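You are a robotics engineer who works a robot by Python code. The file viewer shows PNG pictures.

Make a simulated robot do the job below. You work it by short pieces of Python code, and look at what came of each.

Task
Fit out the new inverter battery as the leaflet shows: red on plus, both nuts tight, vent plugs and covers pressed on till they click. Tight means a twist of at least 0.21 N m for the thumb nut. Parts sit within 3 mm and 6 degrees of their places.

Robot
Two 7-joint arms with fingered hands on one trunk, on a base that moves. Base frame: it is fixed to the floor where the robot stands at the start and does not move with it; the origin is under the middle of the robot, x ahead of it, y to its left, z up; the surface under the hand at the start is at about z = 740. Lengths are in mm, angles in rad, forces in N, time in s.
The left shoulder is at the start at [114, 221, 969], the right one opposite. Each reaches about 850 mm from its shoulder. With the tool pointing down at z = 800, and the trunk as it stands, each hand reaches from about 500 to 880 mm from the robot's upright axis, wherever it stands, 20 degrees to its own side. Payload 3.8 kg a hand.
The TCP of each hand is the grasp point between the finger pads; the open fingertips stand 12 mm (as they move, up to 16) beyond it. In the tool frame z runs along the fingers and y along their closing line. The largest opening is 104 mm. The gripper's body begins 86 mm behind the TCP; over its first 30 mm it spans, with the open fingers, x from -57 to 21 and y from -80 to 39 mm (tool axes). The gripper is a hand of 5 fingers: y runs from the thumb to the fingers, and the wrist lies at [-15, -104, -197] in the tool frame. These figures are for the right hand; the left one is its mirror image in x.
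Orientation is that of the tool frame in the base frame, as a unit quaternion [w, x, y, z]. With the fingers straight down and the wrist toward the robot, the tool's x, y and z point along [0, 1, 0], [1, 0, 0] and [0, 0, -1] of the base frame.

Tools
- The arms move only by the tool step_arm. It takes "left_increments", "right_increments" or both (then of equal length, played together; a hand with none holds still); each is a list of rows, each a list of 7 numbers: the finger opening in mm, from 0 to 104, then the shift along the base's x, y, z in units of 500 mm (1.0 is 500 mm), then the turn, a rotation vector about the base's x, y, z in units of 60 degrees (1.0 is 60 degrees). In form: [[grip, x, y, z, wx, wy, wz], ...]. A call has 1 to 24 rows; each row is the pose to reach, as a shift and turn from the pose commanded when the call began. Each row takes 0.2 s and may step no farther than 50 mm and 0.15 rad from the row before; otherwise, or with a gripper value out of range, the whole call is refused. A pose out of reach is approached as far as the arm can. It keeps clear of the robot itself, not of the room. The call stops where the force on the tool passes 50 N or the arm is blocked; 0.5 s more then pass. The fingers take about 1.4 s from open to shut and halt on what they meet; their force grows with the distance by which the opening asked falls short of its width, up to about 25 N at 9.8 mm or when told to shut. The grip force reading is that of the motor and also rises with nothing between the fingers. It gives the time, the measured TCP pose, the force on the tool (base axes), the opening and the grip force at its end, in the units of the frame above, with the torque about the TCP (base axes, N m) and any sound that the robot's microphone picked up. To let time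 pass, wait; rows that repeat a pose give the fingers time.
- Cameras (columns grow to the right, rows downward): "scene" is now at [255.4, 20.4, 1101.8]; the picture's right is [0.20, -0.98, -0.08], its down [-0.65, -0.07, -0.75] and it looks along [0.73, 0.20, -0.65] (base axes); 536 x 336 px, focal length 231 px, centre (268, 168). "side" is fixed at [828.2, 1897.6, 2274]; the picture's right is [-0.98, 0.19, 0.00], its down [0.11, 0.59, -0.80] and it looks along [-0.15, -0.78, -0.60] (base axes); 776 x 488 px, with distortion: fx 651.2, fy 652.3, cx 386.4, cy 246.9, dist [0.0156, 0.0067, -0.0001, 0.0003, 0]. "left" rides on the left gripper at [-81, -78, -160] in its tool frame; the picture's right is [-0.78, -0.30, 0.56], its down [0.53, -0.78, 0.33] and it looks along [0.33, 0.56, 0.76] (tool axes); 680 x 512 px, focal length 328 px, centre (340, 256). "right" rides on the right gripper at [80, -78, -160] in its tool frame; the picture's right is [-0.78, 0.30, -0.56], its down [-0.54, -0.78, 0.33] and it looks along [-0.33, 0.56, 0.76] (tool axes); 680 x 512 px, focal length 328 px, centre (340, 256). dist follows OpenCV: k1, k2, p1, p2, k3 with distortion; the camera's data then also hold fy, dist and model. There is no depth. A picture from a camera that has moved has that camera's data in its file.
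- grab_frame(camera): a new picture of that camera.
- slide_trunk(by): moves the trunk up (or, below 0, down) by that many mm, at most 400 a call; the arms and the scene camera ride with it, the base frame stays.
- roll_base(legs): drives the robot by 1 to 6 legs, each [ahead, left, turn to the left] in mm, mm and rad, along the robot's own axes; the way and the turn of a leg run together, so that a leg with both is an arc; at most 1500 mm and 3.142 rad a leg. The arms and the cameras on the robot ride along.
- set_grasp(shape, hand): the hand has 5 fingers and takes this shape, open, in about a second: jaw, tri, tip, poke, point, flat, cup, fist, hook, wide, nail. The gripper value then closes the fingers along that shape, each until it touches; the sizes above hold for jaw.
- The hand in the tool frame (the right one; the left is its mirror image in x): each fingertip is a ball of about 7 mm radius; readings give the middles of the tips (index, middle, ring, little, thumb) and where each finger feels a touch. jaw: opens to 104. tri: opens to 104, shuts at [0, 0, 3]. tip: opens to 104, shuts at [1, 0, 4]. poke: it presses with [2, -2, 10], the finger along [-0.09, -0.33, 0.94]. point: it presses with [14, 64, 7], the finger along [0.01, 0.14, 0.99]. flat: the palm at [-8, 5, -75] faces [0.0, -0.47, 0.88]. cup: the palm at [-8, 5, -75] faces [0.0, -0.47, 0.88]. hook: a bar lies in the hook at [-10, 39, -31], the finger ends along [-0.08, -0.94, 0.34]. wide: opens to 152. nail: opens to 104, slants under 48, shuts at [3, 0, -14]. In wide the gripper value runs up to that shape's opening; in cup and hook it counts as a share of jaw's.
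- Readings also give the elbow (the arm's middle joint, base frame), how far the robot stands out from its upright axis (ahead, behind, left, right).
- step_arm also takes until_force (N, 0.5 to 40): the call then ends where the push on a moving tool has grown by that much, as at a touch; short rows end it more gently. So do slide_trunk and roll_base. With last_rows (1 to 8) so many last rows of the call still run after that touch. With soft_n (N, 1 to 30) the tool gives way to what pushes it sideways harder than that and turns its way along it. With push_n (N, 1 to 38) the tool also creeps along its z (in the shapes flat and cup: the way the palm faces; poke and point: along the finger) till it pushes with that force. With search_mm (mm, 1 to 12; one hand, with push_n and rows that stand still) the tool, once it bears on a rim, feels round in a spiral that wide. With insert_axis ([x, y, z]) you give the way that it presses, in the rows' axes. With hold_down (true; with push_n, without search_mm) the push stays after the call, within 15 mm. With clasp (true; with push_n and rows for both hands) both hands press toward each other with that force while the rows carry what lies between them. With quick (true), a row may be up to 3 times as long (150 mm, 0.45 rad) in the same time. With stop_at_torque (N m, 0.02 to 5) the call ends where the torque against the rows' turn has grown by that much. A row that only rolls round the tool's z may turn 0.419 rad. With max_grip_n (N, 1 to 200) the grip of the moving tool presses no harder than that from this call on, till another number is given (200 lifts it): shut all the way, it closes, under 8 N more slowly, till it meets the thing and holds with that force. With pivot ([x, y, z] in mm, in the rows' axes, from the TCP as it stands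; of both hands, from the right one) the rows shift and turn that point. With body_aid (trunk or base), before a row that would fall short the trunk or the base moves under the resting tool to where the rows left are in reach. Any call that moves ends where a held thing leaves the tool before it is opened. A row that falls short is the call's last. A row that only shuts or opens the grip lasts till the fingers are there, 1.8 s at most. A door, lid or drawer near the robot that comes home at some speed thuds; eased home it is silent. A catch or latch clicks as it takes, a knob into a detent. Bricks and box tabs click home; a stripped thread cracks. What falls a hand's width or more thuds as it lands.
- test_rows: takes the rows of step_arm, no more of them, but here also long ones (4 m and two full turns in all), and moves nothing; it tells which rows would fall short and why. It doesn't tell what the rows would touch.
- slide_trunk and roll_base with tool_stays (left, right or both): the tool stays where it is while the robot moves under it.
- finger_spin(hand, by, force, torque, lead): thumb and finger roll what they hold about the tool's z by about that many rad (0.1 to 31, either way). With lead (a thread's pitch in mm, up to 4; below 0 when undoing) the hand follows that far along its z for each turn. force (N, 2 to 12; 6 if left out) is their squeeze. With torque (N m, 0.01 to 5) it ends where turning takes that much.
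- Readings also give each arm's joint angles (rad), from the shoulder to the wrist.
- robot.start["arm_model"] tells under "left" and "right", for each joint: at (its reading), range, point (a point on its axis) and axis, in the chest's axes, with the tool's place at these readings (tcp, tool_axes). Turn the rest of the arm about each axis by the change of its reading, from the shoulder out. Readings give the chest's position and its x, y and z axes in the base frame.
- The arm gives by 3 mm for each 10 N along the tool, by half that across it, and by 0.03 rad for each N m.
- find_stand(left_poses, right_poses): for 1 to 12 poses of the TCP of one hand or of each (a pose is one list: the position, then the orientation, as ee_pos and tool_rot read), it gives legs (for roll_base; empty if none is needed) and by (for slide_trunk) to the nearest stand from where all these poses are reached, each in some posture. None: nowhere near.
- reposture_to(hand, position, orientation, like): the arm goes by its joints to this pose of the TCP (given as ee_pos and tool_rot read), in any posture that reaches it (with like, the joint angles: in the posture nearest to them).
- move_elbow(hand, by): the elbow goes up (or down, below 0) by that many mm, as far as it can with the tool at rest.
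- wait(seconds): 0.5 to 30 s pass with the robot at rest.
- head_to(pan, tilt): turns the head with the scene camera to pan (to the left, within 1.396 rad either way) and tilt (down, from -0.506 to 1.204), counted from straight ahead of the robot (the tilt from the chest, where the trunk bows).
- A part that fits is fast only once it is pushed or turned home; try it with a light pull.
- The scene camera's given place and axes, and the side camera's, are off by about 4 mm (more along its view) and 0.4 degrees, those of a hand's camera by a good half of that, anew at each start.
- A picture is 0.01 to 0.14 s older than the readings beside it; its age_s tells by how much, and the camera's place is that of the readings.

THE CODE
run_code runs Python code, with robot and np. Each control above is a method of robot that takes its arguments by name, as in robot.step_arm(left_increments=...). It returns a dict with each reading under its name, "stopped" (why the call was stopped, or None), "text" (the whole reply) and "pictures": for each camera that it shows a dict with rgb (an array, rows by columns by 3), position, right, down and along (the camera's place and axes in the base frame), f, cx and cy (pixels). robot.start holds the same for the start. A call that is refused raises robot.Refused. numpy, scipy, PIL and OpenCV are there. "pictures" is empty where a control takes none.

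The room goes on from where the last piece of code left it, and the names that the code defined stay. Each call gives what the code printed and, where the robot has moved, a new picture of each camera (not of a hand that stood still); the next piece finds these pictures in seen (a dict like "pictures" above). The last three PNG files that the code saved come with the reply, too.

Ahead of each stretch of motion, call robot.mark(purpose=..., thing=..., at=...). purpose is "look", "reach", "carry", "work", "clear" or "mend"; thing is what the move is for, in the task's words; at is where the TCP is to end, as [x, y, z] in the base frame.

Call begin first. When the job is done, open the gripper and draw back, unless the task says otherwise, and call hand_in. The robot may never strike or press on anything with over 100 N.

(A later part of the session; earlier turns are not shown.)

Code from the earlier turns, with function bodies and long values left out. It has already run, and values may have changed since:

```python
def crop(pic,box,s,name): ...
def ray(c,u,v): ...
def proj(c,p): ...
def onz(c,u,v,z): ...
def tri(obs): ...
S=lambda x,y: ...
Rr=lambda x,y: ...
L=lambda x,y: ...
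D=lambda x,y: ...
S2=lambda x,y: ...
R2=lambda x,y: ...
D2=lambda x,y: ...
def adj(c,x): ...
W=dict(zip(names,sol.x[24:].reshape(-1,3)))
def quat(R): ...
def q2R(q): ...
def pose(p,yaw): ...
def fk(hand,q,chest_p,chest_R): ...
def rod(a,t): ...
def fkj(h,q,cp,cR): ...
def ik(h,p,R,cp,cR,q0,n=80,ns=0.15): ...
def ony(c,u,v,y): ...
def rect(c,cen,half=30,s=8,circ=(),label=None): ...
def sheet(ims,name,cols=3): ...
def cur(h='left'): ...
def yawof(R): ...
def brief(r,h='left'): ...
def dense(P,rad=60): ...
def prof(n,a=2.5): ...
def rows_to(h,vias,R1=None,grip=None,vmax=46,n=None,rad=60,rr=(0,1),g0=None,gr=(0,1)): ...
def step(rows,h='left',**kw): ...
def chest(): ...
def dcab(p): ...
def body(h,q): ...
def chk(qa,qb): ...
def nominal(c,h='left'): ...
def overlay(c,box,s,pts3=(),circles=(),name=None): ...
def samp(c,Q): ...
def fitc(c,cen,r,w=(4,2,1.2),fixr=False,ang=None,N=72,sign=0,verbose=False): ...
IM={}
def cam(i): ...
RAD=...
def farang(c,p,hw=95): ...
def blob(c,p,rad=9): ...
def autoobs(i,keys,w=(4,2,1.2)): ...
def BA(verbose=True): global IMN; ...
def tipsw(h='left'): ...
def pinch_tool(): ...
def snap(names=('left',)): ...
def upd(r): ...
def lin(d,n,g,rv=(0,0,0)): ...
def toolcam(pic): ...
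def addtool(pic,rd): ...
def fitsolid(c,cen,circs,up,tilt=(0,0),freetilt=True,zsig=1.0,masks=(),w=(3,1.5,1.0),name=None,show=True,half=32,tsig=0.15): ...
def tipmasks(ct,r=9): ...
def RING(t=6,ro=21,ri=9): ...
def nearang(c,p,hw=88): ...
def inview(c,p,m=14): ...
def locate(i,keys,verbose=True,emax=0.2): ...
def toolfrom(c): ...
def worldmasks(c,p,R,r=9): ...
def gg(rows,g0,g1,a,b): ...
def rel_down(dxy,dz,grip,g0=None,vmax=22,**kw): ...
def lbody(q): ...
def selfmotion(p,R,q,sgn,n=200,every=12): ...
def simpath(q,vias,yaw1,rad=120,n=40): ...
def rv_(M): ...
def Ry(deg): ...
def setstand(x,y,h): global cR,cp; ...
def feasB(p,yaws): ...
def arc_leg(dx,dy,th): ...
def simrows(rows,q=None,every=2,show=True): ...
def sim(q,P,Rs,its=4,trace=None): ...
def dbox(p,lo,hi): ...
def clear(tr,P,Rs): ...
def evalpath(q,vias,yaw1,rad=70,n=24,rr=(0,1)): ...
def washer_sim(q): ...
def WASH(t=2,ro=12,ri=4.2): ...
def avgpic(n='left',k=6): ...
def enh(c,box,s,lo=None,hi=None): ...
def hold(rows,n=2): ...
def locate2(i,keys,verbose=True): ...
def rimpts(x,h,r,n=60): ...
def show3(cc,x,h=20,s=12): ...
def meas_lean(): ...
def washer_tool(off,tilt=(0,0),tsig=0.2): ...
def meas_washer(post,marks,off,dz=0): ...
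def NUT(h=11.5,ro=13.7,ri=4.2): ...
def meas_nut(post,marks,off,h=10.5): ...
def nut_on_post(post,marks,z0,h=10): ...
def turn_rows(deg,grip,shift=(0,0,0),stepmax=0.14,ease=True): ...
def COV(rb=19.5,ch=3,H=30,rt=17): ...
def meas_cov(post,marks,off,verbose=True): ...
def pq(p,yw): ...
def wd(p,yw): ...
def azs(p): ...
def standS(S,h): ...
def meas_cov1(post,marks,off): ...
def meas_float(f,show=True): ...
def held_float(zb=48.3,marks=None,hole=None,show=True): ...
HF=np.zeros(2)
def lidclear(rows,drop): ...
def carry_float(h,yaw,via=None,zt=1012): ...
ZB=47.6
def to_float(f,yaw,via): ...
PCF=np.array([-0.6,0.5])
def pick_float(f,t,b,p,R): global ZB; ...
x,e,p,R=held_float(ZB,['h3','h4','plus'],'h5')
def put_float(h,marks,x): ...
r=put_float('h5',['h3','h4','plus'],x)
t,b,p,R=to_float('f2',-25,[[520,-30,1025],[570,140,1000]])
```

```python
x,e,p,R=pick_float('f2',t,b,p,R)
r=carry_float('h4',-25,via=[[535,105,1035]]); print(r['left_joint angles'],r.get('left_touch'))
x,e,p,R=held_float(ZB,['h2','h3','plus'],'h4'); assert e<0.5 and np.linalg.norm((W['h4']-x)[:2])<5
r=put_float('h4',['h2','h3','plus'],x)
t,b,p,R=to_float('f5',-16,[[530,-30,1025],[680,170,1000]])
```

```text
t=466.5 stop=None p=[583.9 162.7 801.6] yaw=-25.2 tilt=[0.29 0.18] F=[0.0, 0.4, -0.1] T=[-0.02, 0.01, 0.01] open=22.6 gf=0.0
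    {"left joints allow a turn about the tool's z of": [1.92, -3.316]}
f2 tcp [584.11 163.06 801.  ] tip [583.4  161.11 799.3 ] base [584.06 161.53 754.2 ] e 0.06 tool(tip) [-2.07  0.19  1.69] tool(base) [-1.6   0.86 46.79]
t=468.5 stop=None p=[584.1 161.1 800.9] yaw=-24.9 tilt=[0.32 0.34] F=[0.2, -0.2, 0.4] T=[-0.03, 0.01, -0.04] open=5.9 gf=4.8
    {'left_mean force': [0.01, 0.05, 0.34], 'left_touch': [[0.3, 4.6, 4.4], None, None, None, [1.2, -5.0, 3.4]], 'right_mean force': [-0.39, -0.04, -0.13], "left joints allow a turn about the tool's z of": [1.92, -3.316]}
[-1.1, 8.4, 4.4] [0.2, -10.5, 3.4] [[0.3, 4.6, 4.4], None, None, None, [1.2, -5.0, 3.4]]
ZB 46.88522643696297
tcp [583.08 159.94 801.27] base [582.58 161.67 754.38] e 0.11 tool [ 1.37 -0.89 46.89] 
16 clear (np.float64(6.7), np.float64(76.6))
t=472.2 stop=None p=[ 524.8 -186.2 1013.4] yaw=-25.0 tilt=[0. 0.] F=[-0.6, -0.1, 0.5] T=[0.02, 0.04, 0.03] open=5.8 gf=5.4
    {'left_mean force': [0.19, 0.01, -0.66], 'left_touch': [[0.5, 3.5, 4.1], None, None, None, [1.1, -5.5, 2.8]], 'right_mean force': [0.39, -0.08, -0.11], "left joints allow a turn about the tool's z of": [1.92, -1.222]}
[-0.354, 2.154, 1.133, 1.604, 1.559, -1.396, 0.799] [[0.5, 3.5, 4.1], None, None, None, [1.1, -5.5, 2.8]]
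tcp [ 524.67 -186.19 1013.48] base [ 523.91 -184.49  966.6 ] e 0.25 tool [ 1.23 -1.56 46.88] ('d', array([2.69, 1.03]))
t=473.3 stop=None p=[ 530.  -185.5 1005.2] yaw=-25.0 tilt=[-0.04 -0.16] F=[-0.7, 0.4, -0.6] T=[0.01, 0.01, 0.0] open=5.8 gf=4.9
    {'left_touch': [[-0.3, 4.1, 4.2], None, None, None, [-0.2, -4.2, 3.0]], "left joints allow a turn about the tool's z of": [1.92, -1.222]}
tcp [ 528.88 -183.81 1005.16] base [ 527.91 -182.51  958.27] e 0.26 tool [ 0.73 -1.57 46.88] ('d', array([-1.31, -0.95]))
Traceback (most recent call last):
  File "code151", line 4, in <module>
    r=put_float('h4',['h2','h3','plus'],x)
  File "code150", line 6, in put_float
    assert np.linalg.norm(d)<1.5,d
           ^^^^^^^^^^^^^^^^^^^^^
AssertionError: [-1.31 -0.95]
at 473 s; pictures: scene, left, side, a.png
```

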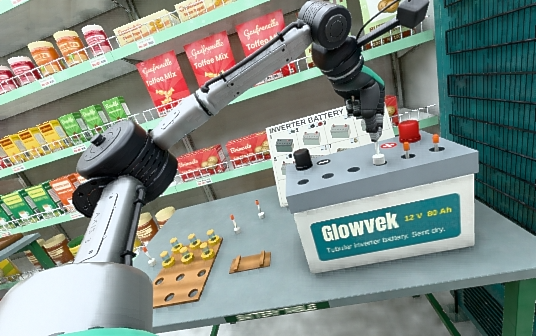

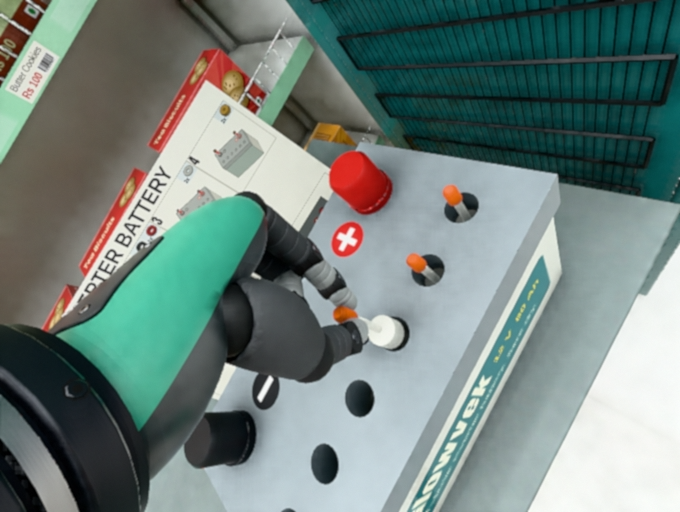

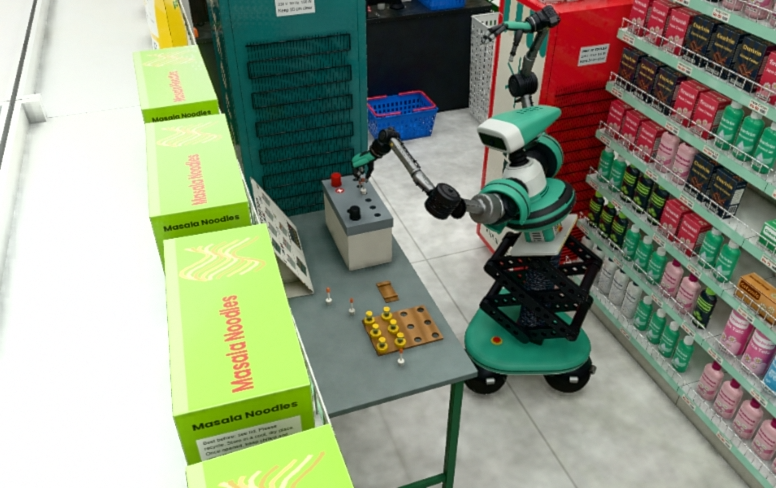

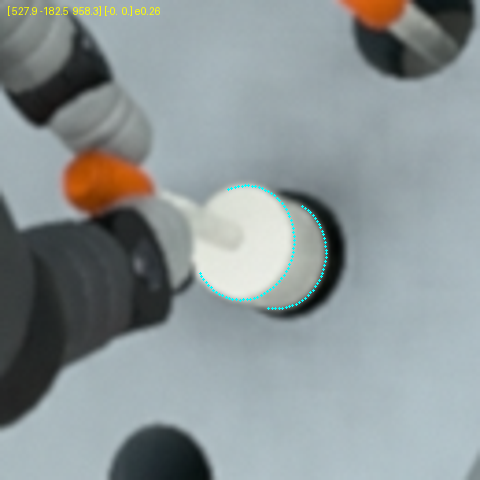

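```python
def sink_float(d,bot):
    n=10; D=bot-902
    rows=[[0,d[0]/500,d[1]/500,-0.3/500,0,0,0]]*(1 if np.linalg.norm(d)>0.7 else 0)+[[0,d[0]/500,d[1]/500,-D*(k+1)/n/500,0,0,0] for k in range(n)]
    r=step(rows,until_force=1.5); z=cur()[0][2]-ZB-14; print('foot at',z)
    assert 901<z<908
    return r
def put_float(h,marks,x):
    d=(W[h]-x)[:2]; bot=x[2]-14
    if np.linalg.norm(d)>0.9:
        r=rel_down(d*0.65,min(-2.5,946-bot),0,vmax=3)
        x,e,p,R=held_float(ZB,marks,h); d=(W[h]-x)[:2]; bot=x[2]-14
        assert np.linalg.norm(d)<2.0,d
    return sink_float(d*0.8,bot)
r=sink_float(np.array([-1.2,-0.85]),944.3)
t,b,p,R=to_float('f5',-16,[[530,-30,1025],[680,170,1000]])
```

```text
t=476.3 stop=stopped in row 11 (left hand): the force on the tool changed by as much as was asked; the commanded pose now lies on the row's line, as far along as the tool got p=[ 528.  -185.7  965.2] yaw=-25.0 tilt=[0. 0.] F=[-0.4, 0.2, 0.2] T=[0.03, 0.02, 0.01] open=5.8 gf=5.4
    {'left_touch': [[0.2, 4.7, 3.9], None, None, None, [0.4, -5.0, 3.2]], "left joints allow a turn about the tool's z of": [2.094, -1.396], 'stopped in row 11 (left hand)': "the force on the tool changed by as much as was asked; the commanded pose now lies on the row's line, as far along as the tool got"}
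foot at 904.3147735630371
t=478.6 stop=None p=[ 528.8 -185.   995.4] yaw=-25.0 tilt=[-0.04 -0.16] F=[-0.4, -0.7, 0.1] T=[-0.03, -0.01, 0.0] open=26.7 gf=0.0
    {"left joints allow a turn about the tool's z of": [1.92, -1.222]}
15
t=482.1 stop=None p=[711.4 184.5 825.1] yaw=-16.1 tilt=[-0.18 -0.14] F=[0.0, 0.5, 0.1] T=[-0.01, 0.02, -0.04] open=26.7 gf=0.0
    {'left_mean force': [0.13, -0.42, -0.26], 'right_mean force': [0.01, -0.25, 0.41], "left joints allow a turn about the tool's z of": [0.524, -1.745]}
f5 tcp [710.26 184.33 824.42] tip [712.21 183.46 799.3 ] base [712.55 183.72 754.2 ] e 0.13 tool(tip) [-0.2   2.07 25.12] tool(base) [ 0.32  2.26 70.22]
at 482 s; pictures: scene, left, side, a.png
```

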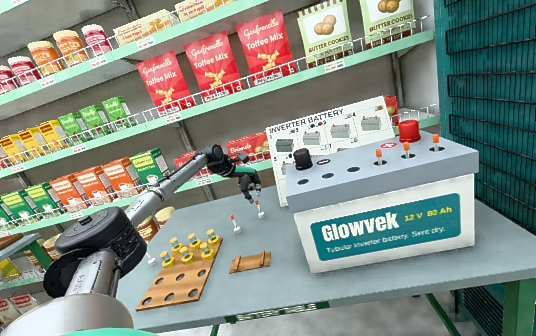

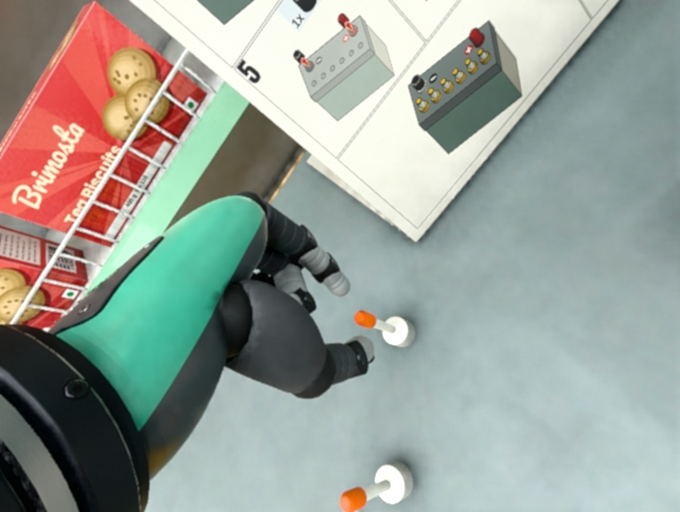

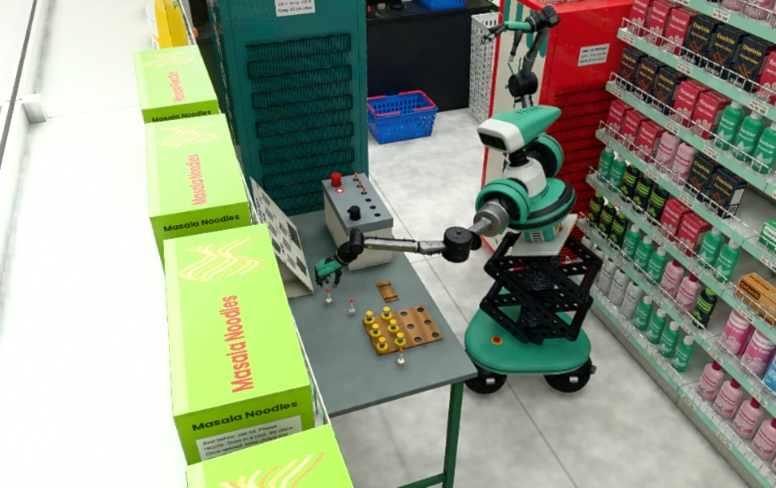

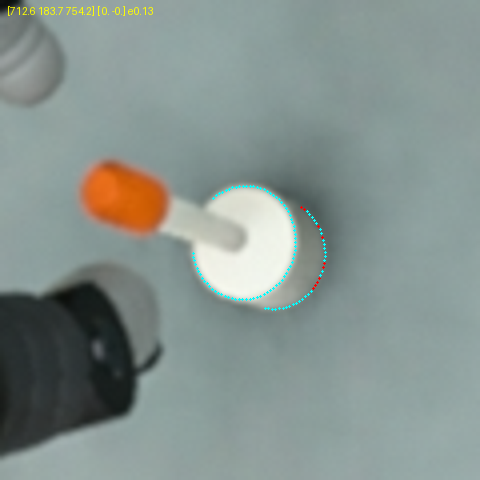

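```python
def pick_float(f,t,b,p,R):
    global ZB
    tl=R.T@(0.7*t+0.3*b-p); d=(R@np.r_[tl[:2]-PCF,0])[:2]*0.7; zc=(p[2]+cur()[0][2])/2
    r=rel_down(d,802.4-zc,21,g0=27,vmax=11); assert r['stopped'] is None
    t,b,p,R=meas_float(f,show=False); tl=R.T@(0.7*t+0.3*b-p); e=tl[:2]-PCF; zc=(p[2]+cur()[0][2])/2
    assert np.abs(e).max()<3.5, e
    d=R@np.r_[e*0.5,0]+[0,0,np.clip(802.5-zc,-2.5,0)]
    if np.abs(e).max()<1.0 and zc<803.3: rows=[[0,0,0,0,0,0,0]]*3
    else: rows=[[20]+list(d/500)+[0,0,0]]+[[0]+list(d/500)+[0,0,0]]*3
    r=step(rows,max_grip_n=5); print(r['left_fingertips'][0],r['left_fingertips'][4], r.get('left_touch'))
    assert r['left_grip_force']>2.5 and r.get('left_touch')
    i=snap(('left',)); p,R=toolfrom(cam(i)); ZB=(p[2]+cur()[0][2])/2-754.2; HF[:]=0; print('ZB',ZB)
    return held_float(ZB)
x,e,p,R=pick_float('f5',t,b,p,R)
r=carry_float('h3',-20,via=[[570,120,1035]]); print(r['left_joint angles'],r.get('left_touch'))
x,e,p,R=held_float(ZB,['h1','h2','minus','plus'],'h3'); assert e<0.5 and np.linalg.norm((W['h3']-x)[:2])<5
r=put_float('h3',['h1','h2','minus','plus'],x)
t,b,p,R=to_float('f1',-12,[[525,0,1025],[620,220,980]])
```

```text
t=483.5 stop=None p=[711.8 186.5 801.1] yaw=-16.1 tilt=[-0.18 -0.14] F=[-0.2, 0.5, -0.1] T=[-0.02, 0.0, -0.04] open=23.7 gf=0.0
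    {"left joints allow a turn about the tool's z of": [0.524, -1.745]}
f5 tcp [713.3 185.3 801.8] tip [713.99 183.41 799.3 ] base [714.52 183.82 754.2 ] e 0.06 tool(tip) [-1.62  1.18  2.5 ] tool(base) [-0.96  1.45 47.6 ]
t=485.2 stop=None p=[711.9 186.4 801.5] yaw=-16.1 tilt=[-0.18 -0.14] F=[-0.4, 0.2, 1.6] T=[-0.01, -0.01, 0.02] open=5.4 gf=4.8
    {'left_mean force': [0.03, 0.05, 0.04], 'left_touch': [[-1.5, 5.1, 4.0], None, None, None, [-0.3, -5.3, 3.0]], 'right_mean force': [-0.07, -0.09, -0.07], "left joints allow a turn about the tool's z of": [0.524, -1.745]}
[-1.0, 9.8, 4.7] [-0.1, -11.5, 2.7] [[-1.5, 5.1, 4.0], None, None, None, [-0.3, -5.3, 3.0]]
ZB 47.68364145509918
tcp [713.42 185.26 802.27] base [712.66 184.28 754.59] e 0.1 tool [-1.02 -0.63 47.68] 
16 clear (np.float64(6.7), np.float64(75.2))
t=489.2 stop=None p=[ 520.8 -132.1 1013.3] yaw=-20.1 tilt=[0.25 0.04] F=[-0.2, -0.8, -0.3] T=[0.01, -0.01, 0.0] open=5.3 gf=4.9
    {'left_mean force': [0.15, -0.02, 0.0], 'left_touch': [[-1.8, 5.0, 3.6], None, None, None, [-0.1, -4.3, 2.9]], 'right_mean force': [-0.06, -0.38, -0.04], "left joints allow a turn about the tool's z of": [2.094, -1.396]}
[-0.3, 2.005, 1.141, 1.719, 1.496, -1.499, 0.836] [[-1.8, 5.0, 3.6], None, None, None, [-0.1, -4.3, 2.9]]
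tcp [ 520.04 -132.24 1012.57] base [ 517.26 -132.35  964.89] e 0.29 tool [-1.2  -2.52 47.68] ('d', array([1.12, 0.2 ]))
t=489.9 stop=None p=[ 521.1 -133.3 1007.3] yaw=-20.1 tilt=[0.25 0.04] F=[-0.4, 0.2, -0.2] T=[-0.02, -0.02, 0.01] open=5.3 gf=5.1
    {'left_touch': [[-0.9, 4.6, 3.7], None, None, None, [0.2, -5.0, 3.6]], "left joints allow a turn about the tool's z of": [2.094, -1.396]}
tcp [ 520.69 -132.29 1007.55] base [ 517.78 -132.35  959.86] e 0.28 tool [-1.2  -2.67 47.68] ('d', array([0.61, 0.2 ]))
t=492.7 stop=stopped in row 10 (left hand): the force on the tool changed by as much as was asked; the commanded pose now lies on the row's line, as far along as the tool got p=[ 521.6 -133.8  968. ] yaw=-20.1 tilt=[0.25 0.04] F=[0.5, -0.8, 0.0] T=[0.06, 0.03, -0.01] open=5.3 gf=5.4
    {'left_touch': [[-1.6, 5.4, 4.0], None, None, None, [-0.7, -5.1, 2.7]], "left joints allow a turn about the tool's z of": [2.269, -1.571], 'stopped in row 10 (left hand)': "the force on the tool changed by as much as was asked; the commanded pose now lies on the row's line, as far along as the tool got"}
foot at 906.3163585449008
t=495.0 stop=None p=[ 522.4 -132.1  997.4] yaw=-20.1 tilt=[0.25 0.04] F=[0.2, -0.3, 0.4] T=[0.04, 0.0, -0.02] open=27.0 gf=0.0
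    {"left joints allow a turn about the tool's z of": [2.094, -1.396]}
14
t=498.5 stop=None p=[639.3 251.9 824. ] yaw=-12.2 tilt=[-0.14  0.18] F=[-0.5, 0.3, -0.8] T=[0.02, 0.0, -0.02] open=27.0 gf=0.1
    {'left_mean force': [-0.18, 0.17, -0.19], 'right_mean force': [-0.25, 0.06, -0.06], "left joints allow a turn about the tool's z of": [0.873, -2.269]}
f1 tcp [639.23 249.98 824.05] tip [642.09 249.61 799.3 ] base [642.44 249.9  754.2 ] e 0.07 tool(tip) [ 0.35  2.93 24.74] tool(base) [ 0.92  3.3  69.84]
at 499 s; pictures: scene, left, side, a.png
```

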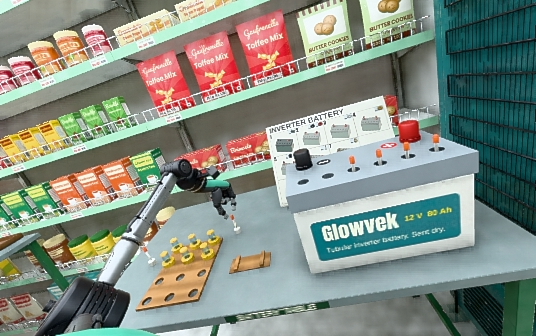

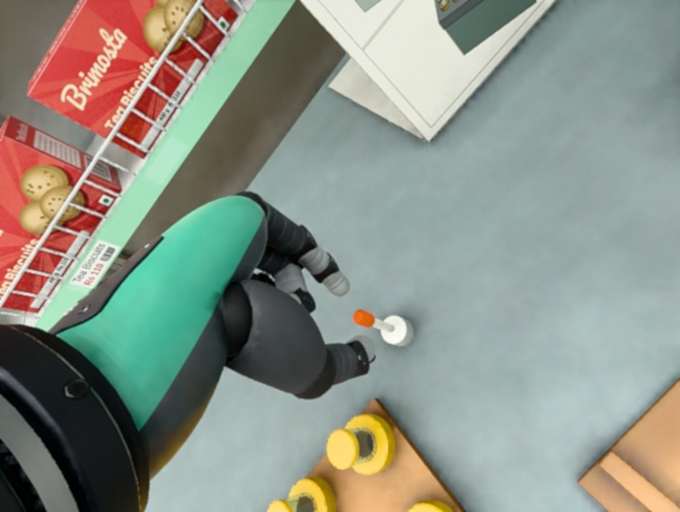

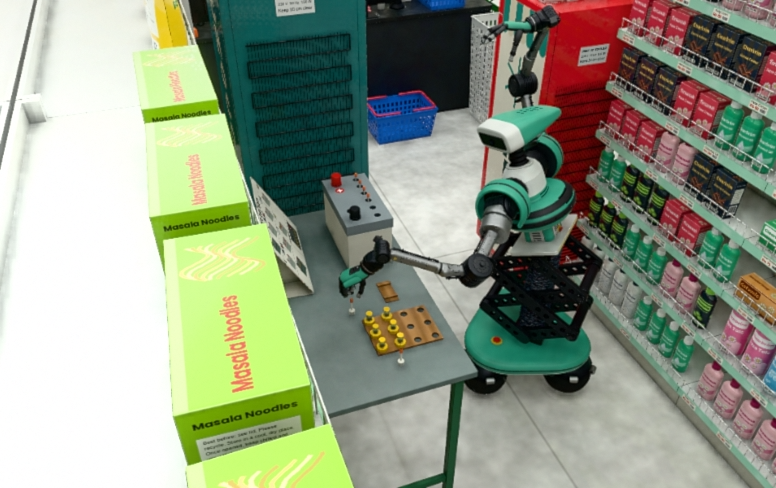

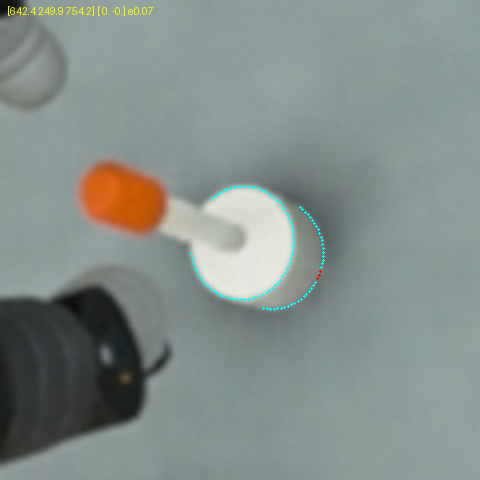

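```python
x,e,p,R=pick_float('f1',t,b,p,R)
r=carry_float('h2',-15,via=[[535,110,1038]]); print(r['left_joint angles'],r.get('left_touch'))
x,e,p,R=held_float(ZB,['h1','minus','plus'],'h2'); assert e<0.5 and np.linalg.norm((W['h2']-x)[:2])<5
r=put_float('h2',['h1','minus','plus'],x)
t,b,p,R=to_float('f6',12,[[510,100,1020],[520,440,940]])
```

```text
t=499.4 stop=None p=[641.  253.1 802.5] yaw=-12.2 tilt=[-0.14  0.18] F=[-0.4, 0.1, -0.5] T=[-0.02, 0.03, 0.03] open=21.1 gf=0.1
    {"left joints allow a turn about the tool's z of": [0.698, -2.269]}
f1 tcp [640.71 254.41 801.72] tip [641.43 252.54 799.3 ] base [641.67 252.93 754.2 ] e 0.14 tool(tip) [-1.67  1.09  2.43] tool(base) [-1.03  1.31 47.53]
t=501.0 stop=None p=[640.9 252.  803.1] yaw=-12.0 tilt=[-0.14  0.18] F=[-0.8, -0.1, 1.8] T=[0.01, 0.01, 0.04] open=0.2 gf=4.6
    {'left_mean force': [0.06, -0.19, 0.63], 'left_touch': [[-0.9, 2.6, 5.4], None, None, None, [-1.1, -6.0, 3.7]], 'right_mean force': [0.3, -0.12, -0.01], "left joints allow a turn about the tool's z of": [0.698, -2.269]}
[-1.2, 7.9, 4.4] [1.2, -12.0, 4.0] [[-0.9, 2.6, 5.4], None, None, None, [-1.1, -6.0, 3.7]]
ZB 48.95618441098054
tcp [642.68 252.57 803.21] base [639.44 252.43 754.26] e 0.24 tool [-0.57 -3.03 48.96] 
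15 clear (np.float64(6.7), np.float64(64.7))
t=504.6 stop=None p=[ 514.2  -80.1 1011.6] yaw=-14.9 tilt=[ 0.05 -0.25] F=[-0.4, 0.5, 0.4] T=[0.02, -0.02, -0.01] open=0.2 gf=5.0
    {'left_mean force': [0.41, -0.1, 0.57], 'left_touch': [[-1.7, 2.4, 4.7], None, None, None, [-2.6, -5.9, 3.6]], 'right_mean force': [-0.1, 0.24, -0.09], "left joints allow a turn about the tool's z of": [2.094, -1.571]}
[-0.253, 1.852, 1.159, 1.827, 1.426, -1.602, 0.866] [[-1.7, 2.4, 4.7], None, None, None, [-2.6, -5.9, 3.6]]
tcp [ 513.24  -79.08 1011.66] base [510.81 -80.71 962.7 ] e 0.25 tool [-2.09 -2.21 48.96] ('d', array([-0.62, -0.14]))
t=507.4 stop=stopped in row 10 (left hand): the force on the tool changed by as much as was asked; the commanded pose now lies on the row's line, as far along as the tool got p=[514.5 -80.7 967.2] yaw=-14.9 tilt=[ 0.05 -0.25] F=[-0.2, 0.1, 0.1] T=[-0.01, -0.02, -0.01] open=0.2 gf=5.4
    {'left_touch': [[-0.6, 2.7, 5.6], None, None, None, [0.1, -5.7, 3.6]], "left joints allow a turn about the tool's z of": [2.443, -1.745], 'stopped in row 10 (left hand)': "the force on the tool changed by as much as was asked; the commanded pose now lies on the row's line, as far along as the tool got"}
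foot at 904.2438155890195
t=509.7 stop=None p=[516.  -80.3 997.6] yaw=-14.9 tilt=[ 0.05 -0.25] F=[0.3, -0.1, -1.3] T=[0.01, -0.01, 0.01] open=28.0 gf=0.0
    {"left joints allow a turn about the tool's z of": [2.269, -1.571]}
17
t=513.5 stop=None p=[521.  512.2 825.2] yaw=11.9 tilt=[-0.06 -0.25] F=[0.5, -0.8, 0.8] T=[0.04, -0.01, 0.01] open=28.0 gf=0.0
    {'left_mean force': [-0.1, -0.01, -0.01], 'right_mean force': [-0.06, 0.02, 0.07], "left joints allow a turn about the tool's z of": [0.524, -1.92]}
f6 tcp [521.16 510.93 824.4 ] tip [524.12 510.47 799.3 ] base [524.26 510.91 754.2 ] e 0.14 tool(tip) [-1.07  2.76 25.1 ] tool(base) [-0.66  2.93 70.2 ]
at 514 s; pictures: scene, left, side, a.png
```

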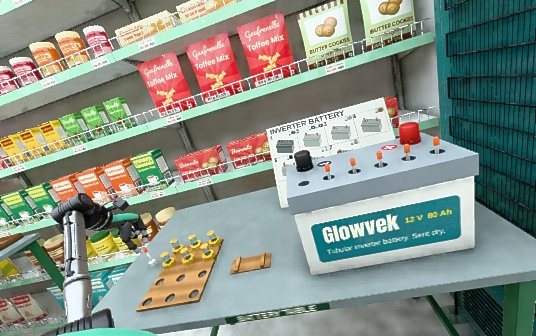

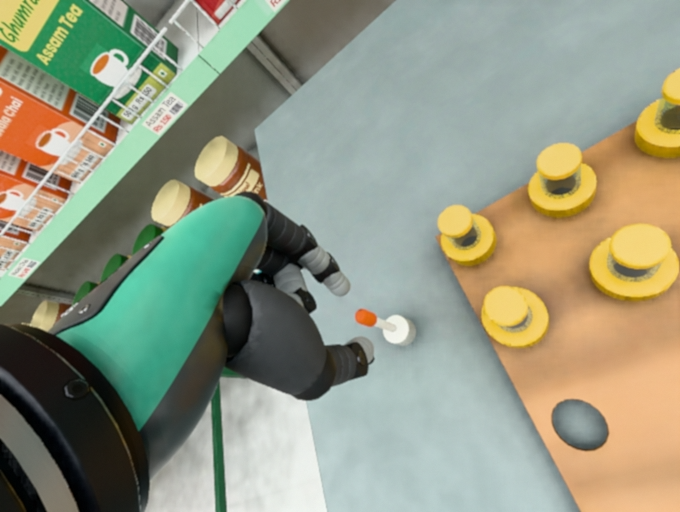

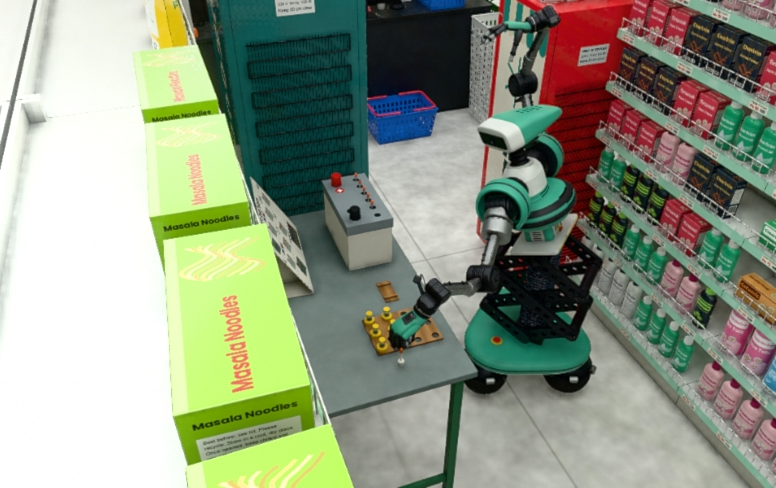

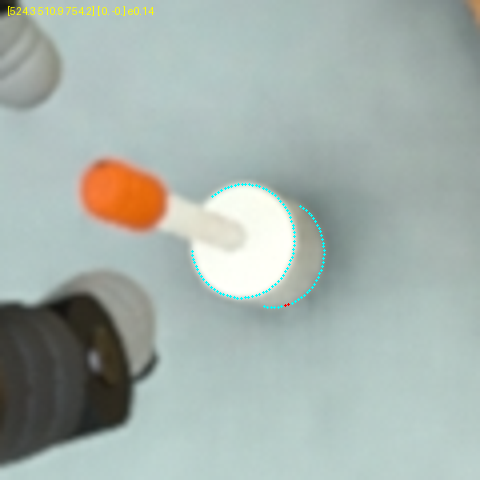

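```python
PLV=snap(('left',)); IM[PLV]=('left',avgpic('left',4))
x,e,p,R=pick_float('f6',t,b,p,R)
PLV2=snap(('left',)); IM[PLV2]=('left',avgpic('left',4))
r=carry_float('h1',-12,via=[[515,380,985],[505,120,1040]]); print(r['left_joint angles'],r.get('left_touch'))
x,e,p,R=held_float(ZB,['minus','plus'],'h1')
c=cam(PLV); crop(c,(420,120,680,360),5,'b.png')
```

```text
t=514.8 stop=None p=[523.2 512.4 801.5] yaw=11.9 tilt=[ 0.11 -0.23] F=[-0.1, -0.3, 0.3] T=[0.01, -0.03, 0.03] open=22.3 gf=0.1
    {"left joints allow a turn about the tool's z of": [0.524, -1.92]}
f6 tcp [522.48 512.53 800.99] tip [523.73 511.66 799.3 ] base [523.72 512.21 754.2 ] e 0.13 tool(tip) [-1.11  1.03  1.69] tool(base) [-0.54  1.04 46.79]
t=516.6 stop=None p=[523.1 512.4 801.7] yaw=11.9 tilt=[-0.06 -0.25] F=[-1.4, 0.1, 0.2] T=[-0.03, -0.03, -0.03] open=5.3 gf=4.8
    {'left_mean force': [-0.16, 0.11, 0.13], 'left_touch': [[-0.3, 5.1, 3.8], None, None, None, [0.5, -4.9, 3.2]], 'right_mean force': [-0.03, 0.07, -0.07], "left joints allow a turn about the tool's z of": [0.524, -1.92]}
[-1.4, 10.3, 3.6] [-0.3, -12.4, 3.3] [[-0.3, 5.1, 3.8], None, None, None, [0.5, -4.9, 3.2]]
ZB 47.2215830060411
tcp [522.3  512.52 801.14] base [521.54 512.29 753.93] e 0.12 tool [ 0.02 -0.91 47.21] 
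19 clear (np.float64(6.7), np.float64(81.7))
t=521.0 stop=None p=[ 504.4  -29.5 1009.4] yaw=-11.6 tilt=[0.11 0.23] F=[0.7, 0.6, 0.1] T=[0.02, 0.01, -0.03] open=5.6 gf=4.5
    {'left_mean force': [-0.19, -0.45, 0.08], 'left_touch': [[-0.9, 5.4, 4.6], None, None, None, [0.4, -4.8, 3.1]], 'right_mean force': [0.1, 0.13, -0.2], "left joints allow a turn about the tool's z of": [2.269, -1.745]}
[-0.15, 1.717, 1.145, 1.906, 1.393, -1.712, 0.843] [[-0.9, 5.4, 4.6], None, None, None, [0.4, -4.8, 3.1]]
tcp [ 501.42  -30.97 1009.62] base [499.96 -30.79 962.4 ] e 0.27 tool [-0.14 -1.45 47.22] ('d', array([2.04, 1.22]))
at 521 s; pictures: scene, left, side, a.png, b.png
```

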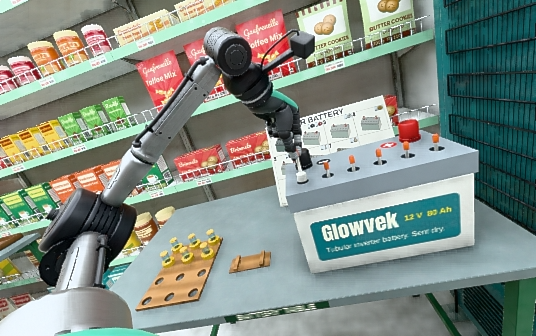

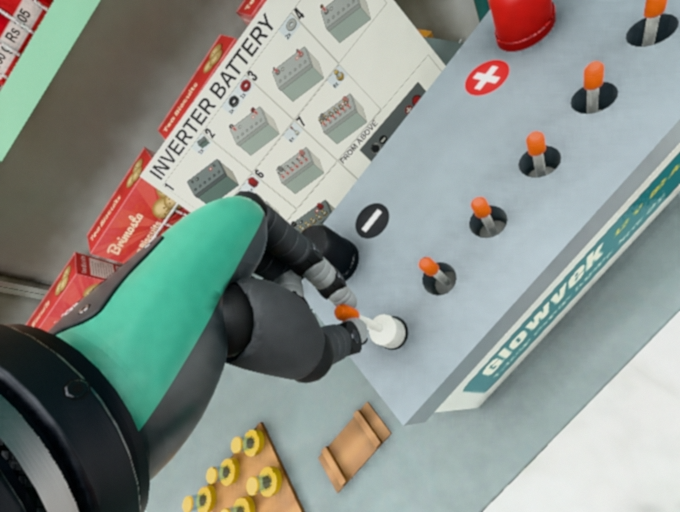

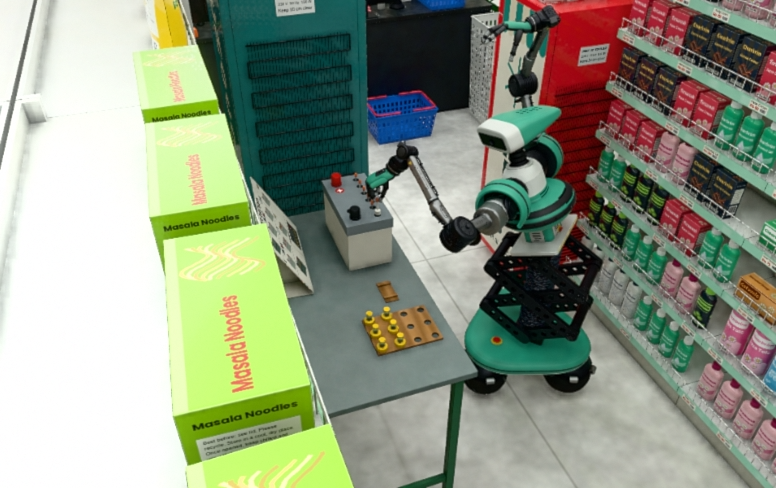

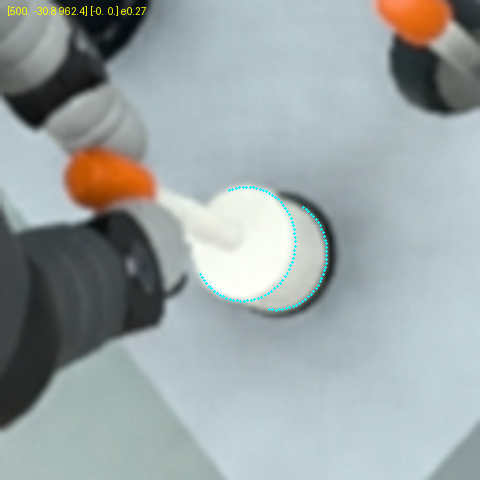

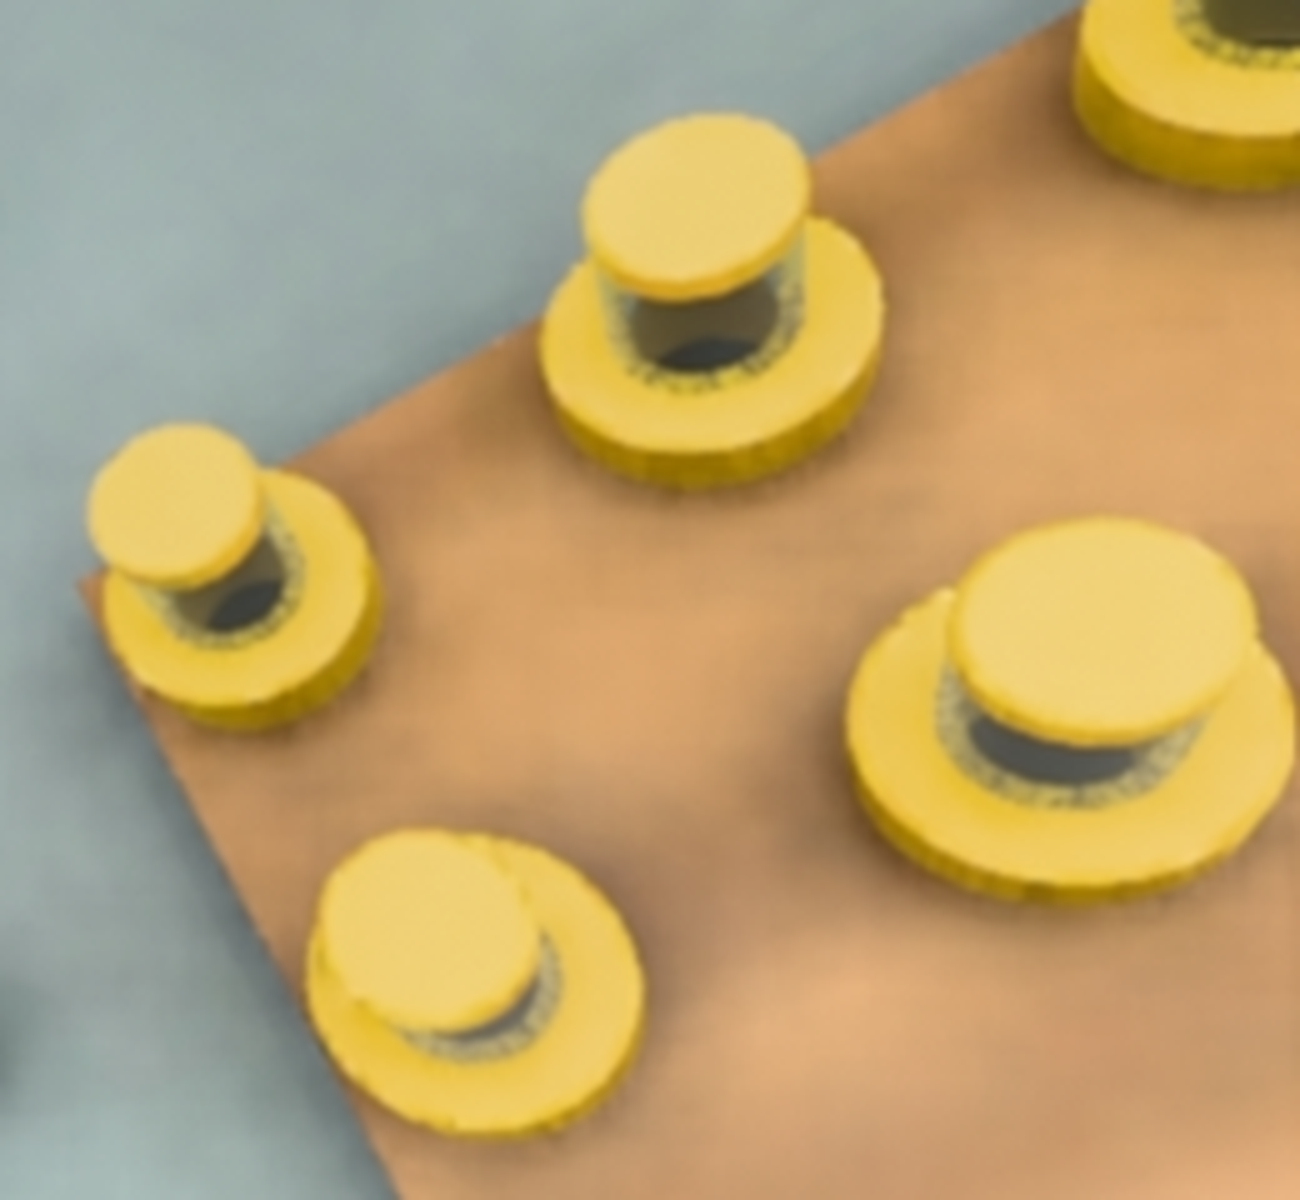

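```python
i=snap(('left',)); cl=locate(i,['minus','plus','h2','h3','h4','h5']); p,R=toolfrom(cl); print(p,cur()[0])
for n in ['minus','plus','h2','h3','h4','h5']:
    ce,r_,e=fitc(cl,W[n],RAD[n],w=(2,1.2)); print(n,(ce-W[n]).round(2),round(r_,2),round(e,2))
x,e,p,R=held_float(ZB,['minus','plus','h2','h3','h4','h5'],'h1')
u=proj(cl,W['h1']).astype(int); overlay(cl,(u[0]-35,u[1]-35,u[0]+35,u[1]+35),10,[],[(W['h1'],12.2),(x-[0,0,14],10.5,(255,0,255))],name='b.png')
```

```text
left122 ['minus', 'plus', 'h2', 'h3', 'h4', 'h5'] rms px 0.08 corr [ 0.05  1.21 -0.68] [0.01 0.1  0.01]
[ 501.61  -30.69 1009.7 ] [ 504.4  -29.5 1009.4]
minus [0.23 0.12 0.  ] 16.55 0.09
plus [0.02 0.07 0.  ] 16.48 0.09
h2 [-0.02 -0.06  0.  ] 12.16 0.09
h3 [-0.02 -0.06  0.  ] 12.2 0.09
h4 [-0.03  0.03  0.  ] 12.18 0.08
h5 [-0.02  0.    0.  ] 12.13 0.1
tcp [ 501.62  -30.69 1009.68] base [500.12 -30.54 962.46] e 0.27 tool [-0.14 -1.46 47.22] ('d', array([1.89, 0.97]))
at 521 s; pictures: a.png, b.png
```

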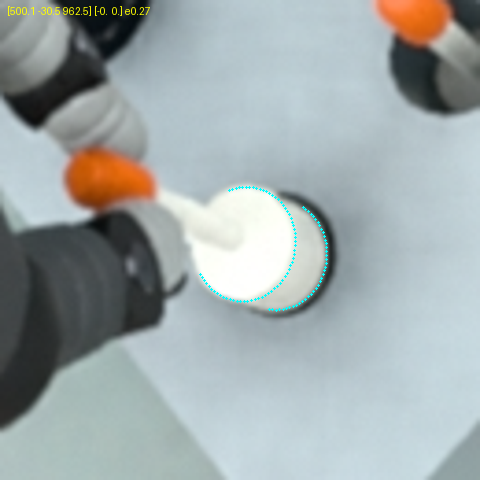

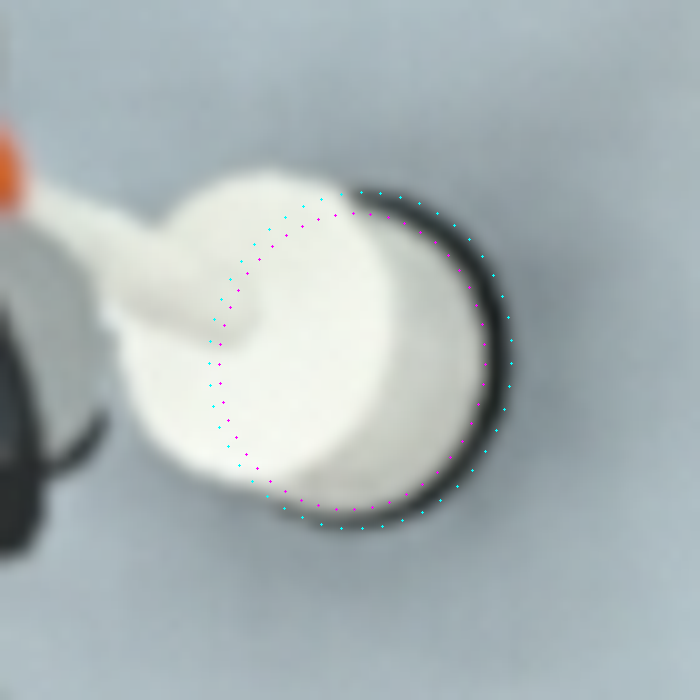

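```python
r=put_float('h1',['minus','plus','h2','h3','h4','h5'],x)
c1=cam(PLV); c2=cam(PLV2); c3=cam('left101') if 'left101' in IM else None
for n in ('p3','p5','p4','p6'):
    P=W[n]; out=[]
    for c in (c1,c2):
        if not inview(c,P,20): continue
        ce,r_,e=fitc(c,P,11,w=(2.5,1.2),ang=farang(c,P)); ce2,r2,e2=fitc(c,np.r_[P[:2],760],18,w=(2.5,1.2))
        print(n,'cap',ce.round(1),round(r_,2),round(e,2),'flange',ce2.round(1),round(r2,2),round(e2,2))
P=W['p3']; u=proj(c1,P-[0,0,18]).astype(int)
cc=[(np.r_[P[:2],z],r_,col) for z,r_,col in ((788.3,11,(0,255,255)),(784.3,11,(255,0,255)),(760,18,(0,255,255)),(752,18,(255,0,255)),(760,10,(0,0,255)),(760,8,(255,0,0)))]
a=overlay(c1,(u[0]-50,u[1]-50,u[0]+50,u[1]+50),7,[],cc)
P=W['p1']; u=proj(c1,P-[0,0,18]).astype(int); u[0]=min(u[0],630)
cc=[(np.r_[P[:2],z],r_,col) for z,r_,col in ((788.3,11,(0,255,255)),(784.3,11,(255,0,255)),(760,18,(0,255,255)),(752,18,(255,0,255)),(760,10,(0,0,255)),(760,8,(255,0,0)))]
b=overlay(c1,(u[0]-50,u[1]-50,u[0]+50,u[1]+50),7,[],cc); sheet([a,b],'a.png',2)
```

```text
t=521.7 stop=None p=[ 503.7  -29.1 1008.4] yaw=-11.6 tilt=[0.11 0.23] F=[0.2, 0.4, -1.2] T=[0.02, -0.02, 0.02] open=5.6 gf=4.9
    {'left_touch': [[-0.7, 5.3, 4.3], None, None, None, [-0.1, -5.0, 2.6]], "left joints allow a turn about the tool's z of": [2.269, -1.745]}
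tcp [ 503.25  -29.57 1008.24] base [501.62 -29.48 961.02] e 0.29 tool [-0.16 -1.52 47.22] ('d', array([ 0.39, -0.09]))
t=524.5 stop=stopped in row 10 (left hand): the force on the tool changed by as much as was asked; the commanded pose now lies on the row's line, as far along as the tool got p=[504.  -30.  966.7] yaw=-11.8 tilt=[0.02 0.16] F=[0.5, 0.1, 1.1] T=[-0.01, 0.06, -0.01] open=5.9 gf=4.9
    {'left_touch': [[-0.6, 4.6, 3.5], None, None, None, [0.2, -4.2, 2.2]], "left joints allow a turn about the tool's z of": [2.443, -1.92], 'stopped in row 10 (left hand)': "the force on the tool changed by as much as was asked; the commanded pose now lies on the row's line, as far along as the tool got"}
foot at 905.478416993959
p3 cap [581.5 377.4 789. ] 10.69 0.09 flange [581.5 377.5 760. ] 17.99 0.01
p3 cap [580.4 379.  789. ] 10.73 0.04 flange [580.6 379.1 760. ] 17.94 0.09
p5 cap [571.3 441.2 789. ] 10.78 0.1 flange [571.4 441.3 760. ] 18.06 0.09
p5 cap [570.4 442.6 789. ] 10.75 0.08 flange [570.5 442.7 760. ] 17.97 0.08
p4 cap [520.6 367.5 788.7] 10.65 0.11 flange [520.6 367.8 760. ] 17.94 0.08
p4 cap [519.7 369.3 788.7] 10.76 0.08 flange [519.8 369.5 760. ] 17.84 0.03
p6 cap [506.6 430.5 788.2] 14.44 0.24 flange [510.5 431.6 760. ] 18.05 0.1
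p6 cap [507.3 432.1 788.2] 13.12 0.25 flange [509.8 433.1 760. ] 17.98 0.09
at 525 s; pictures: scene, left, side, a.png
```

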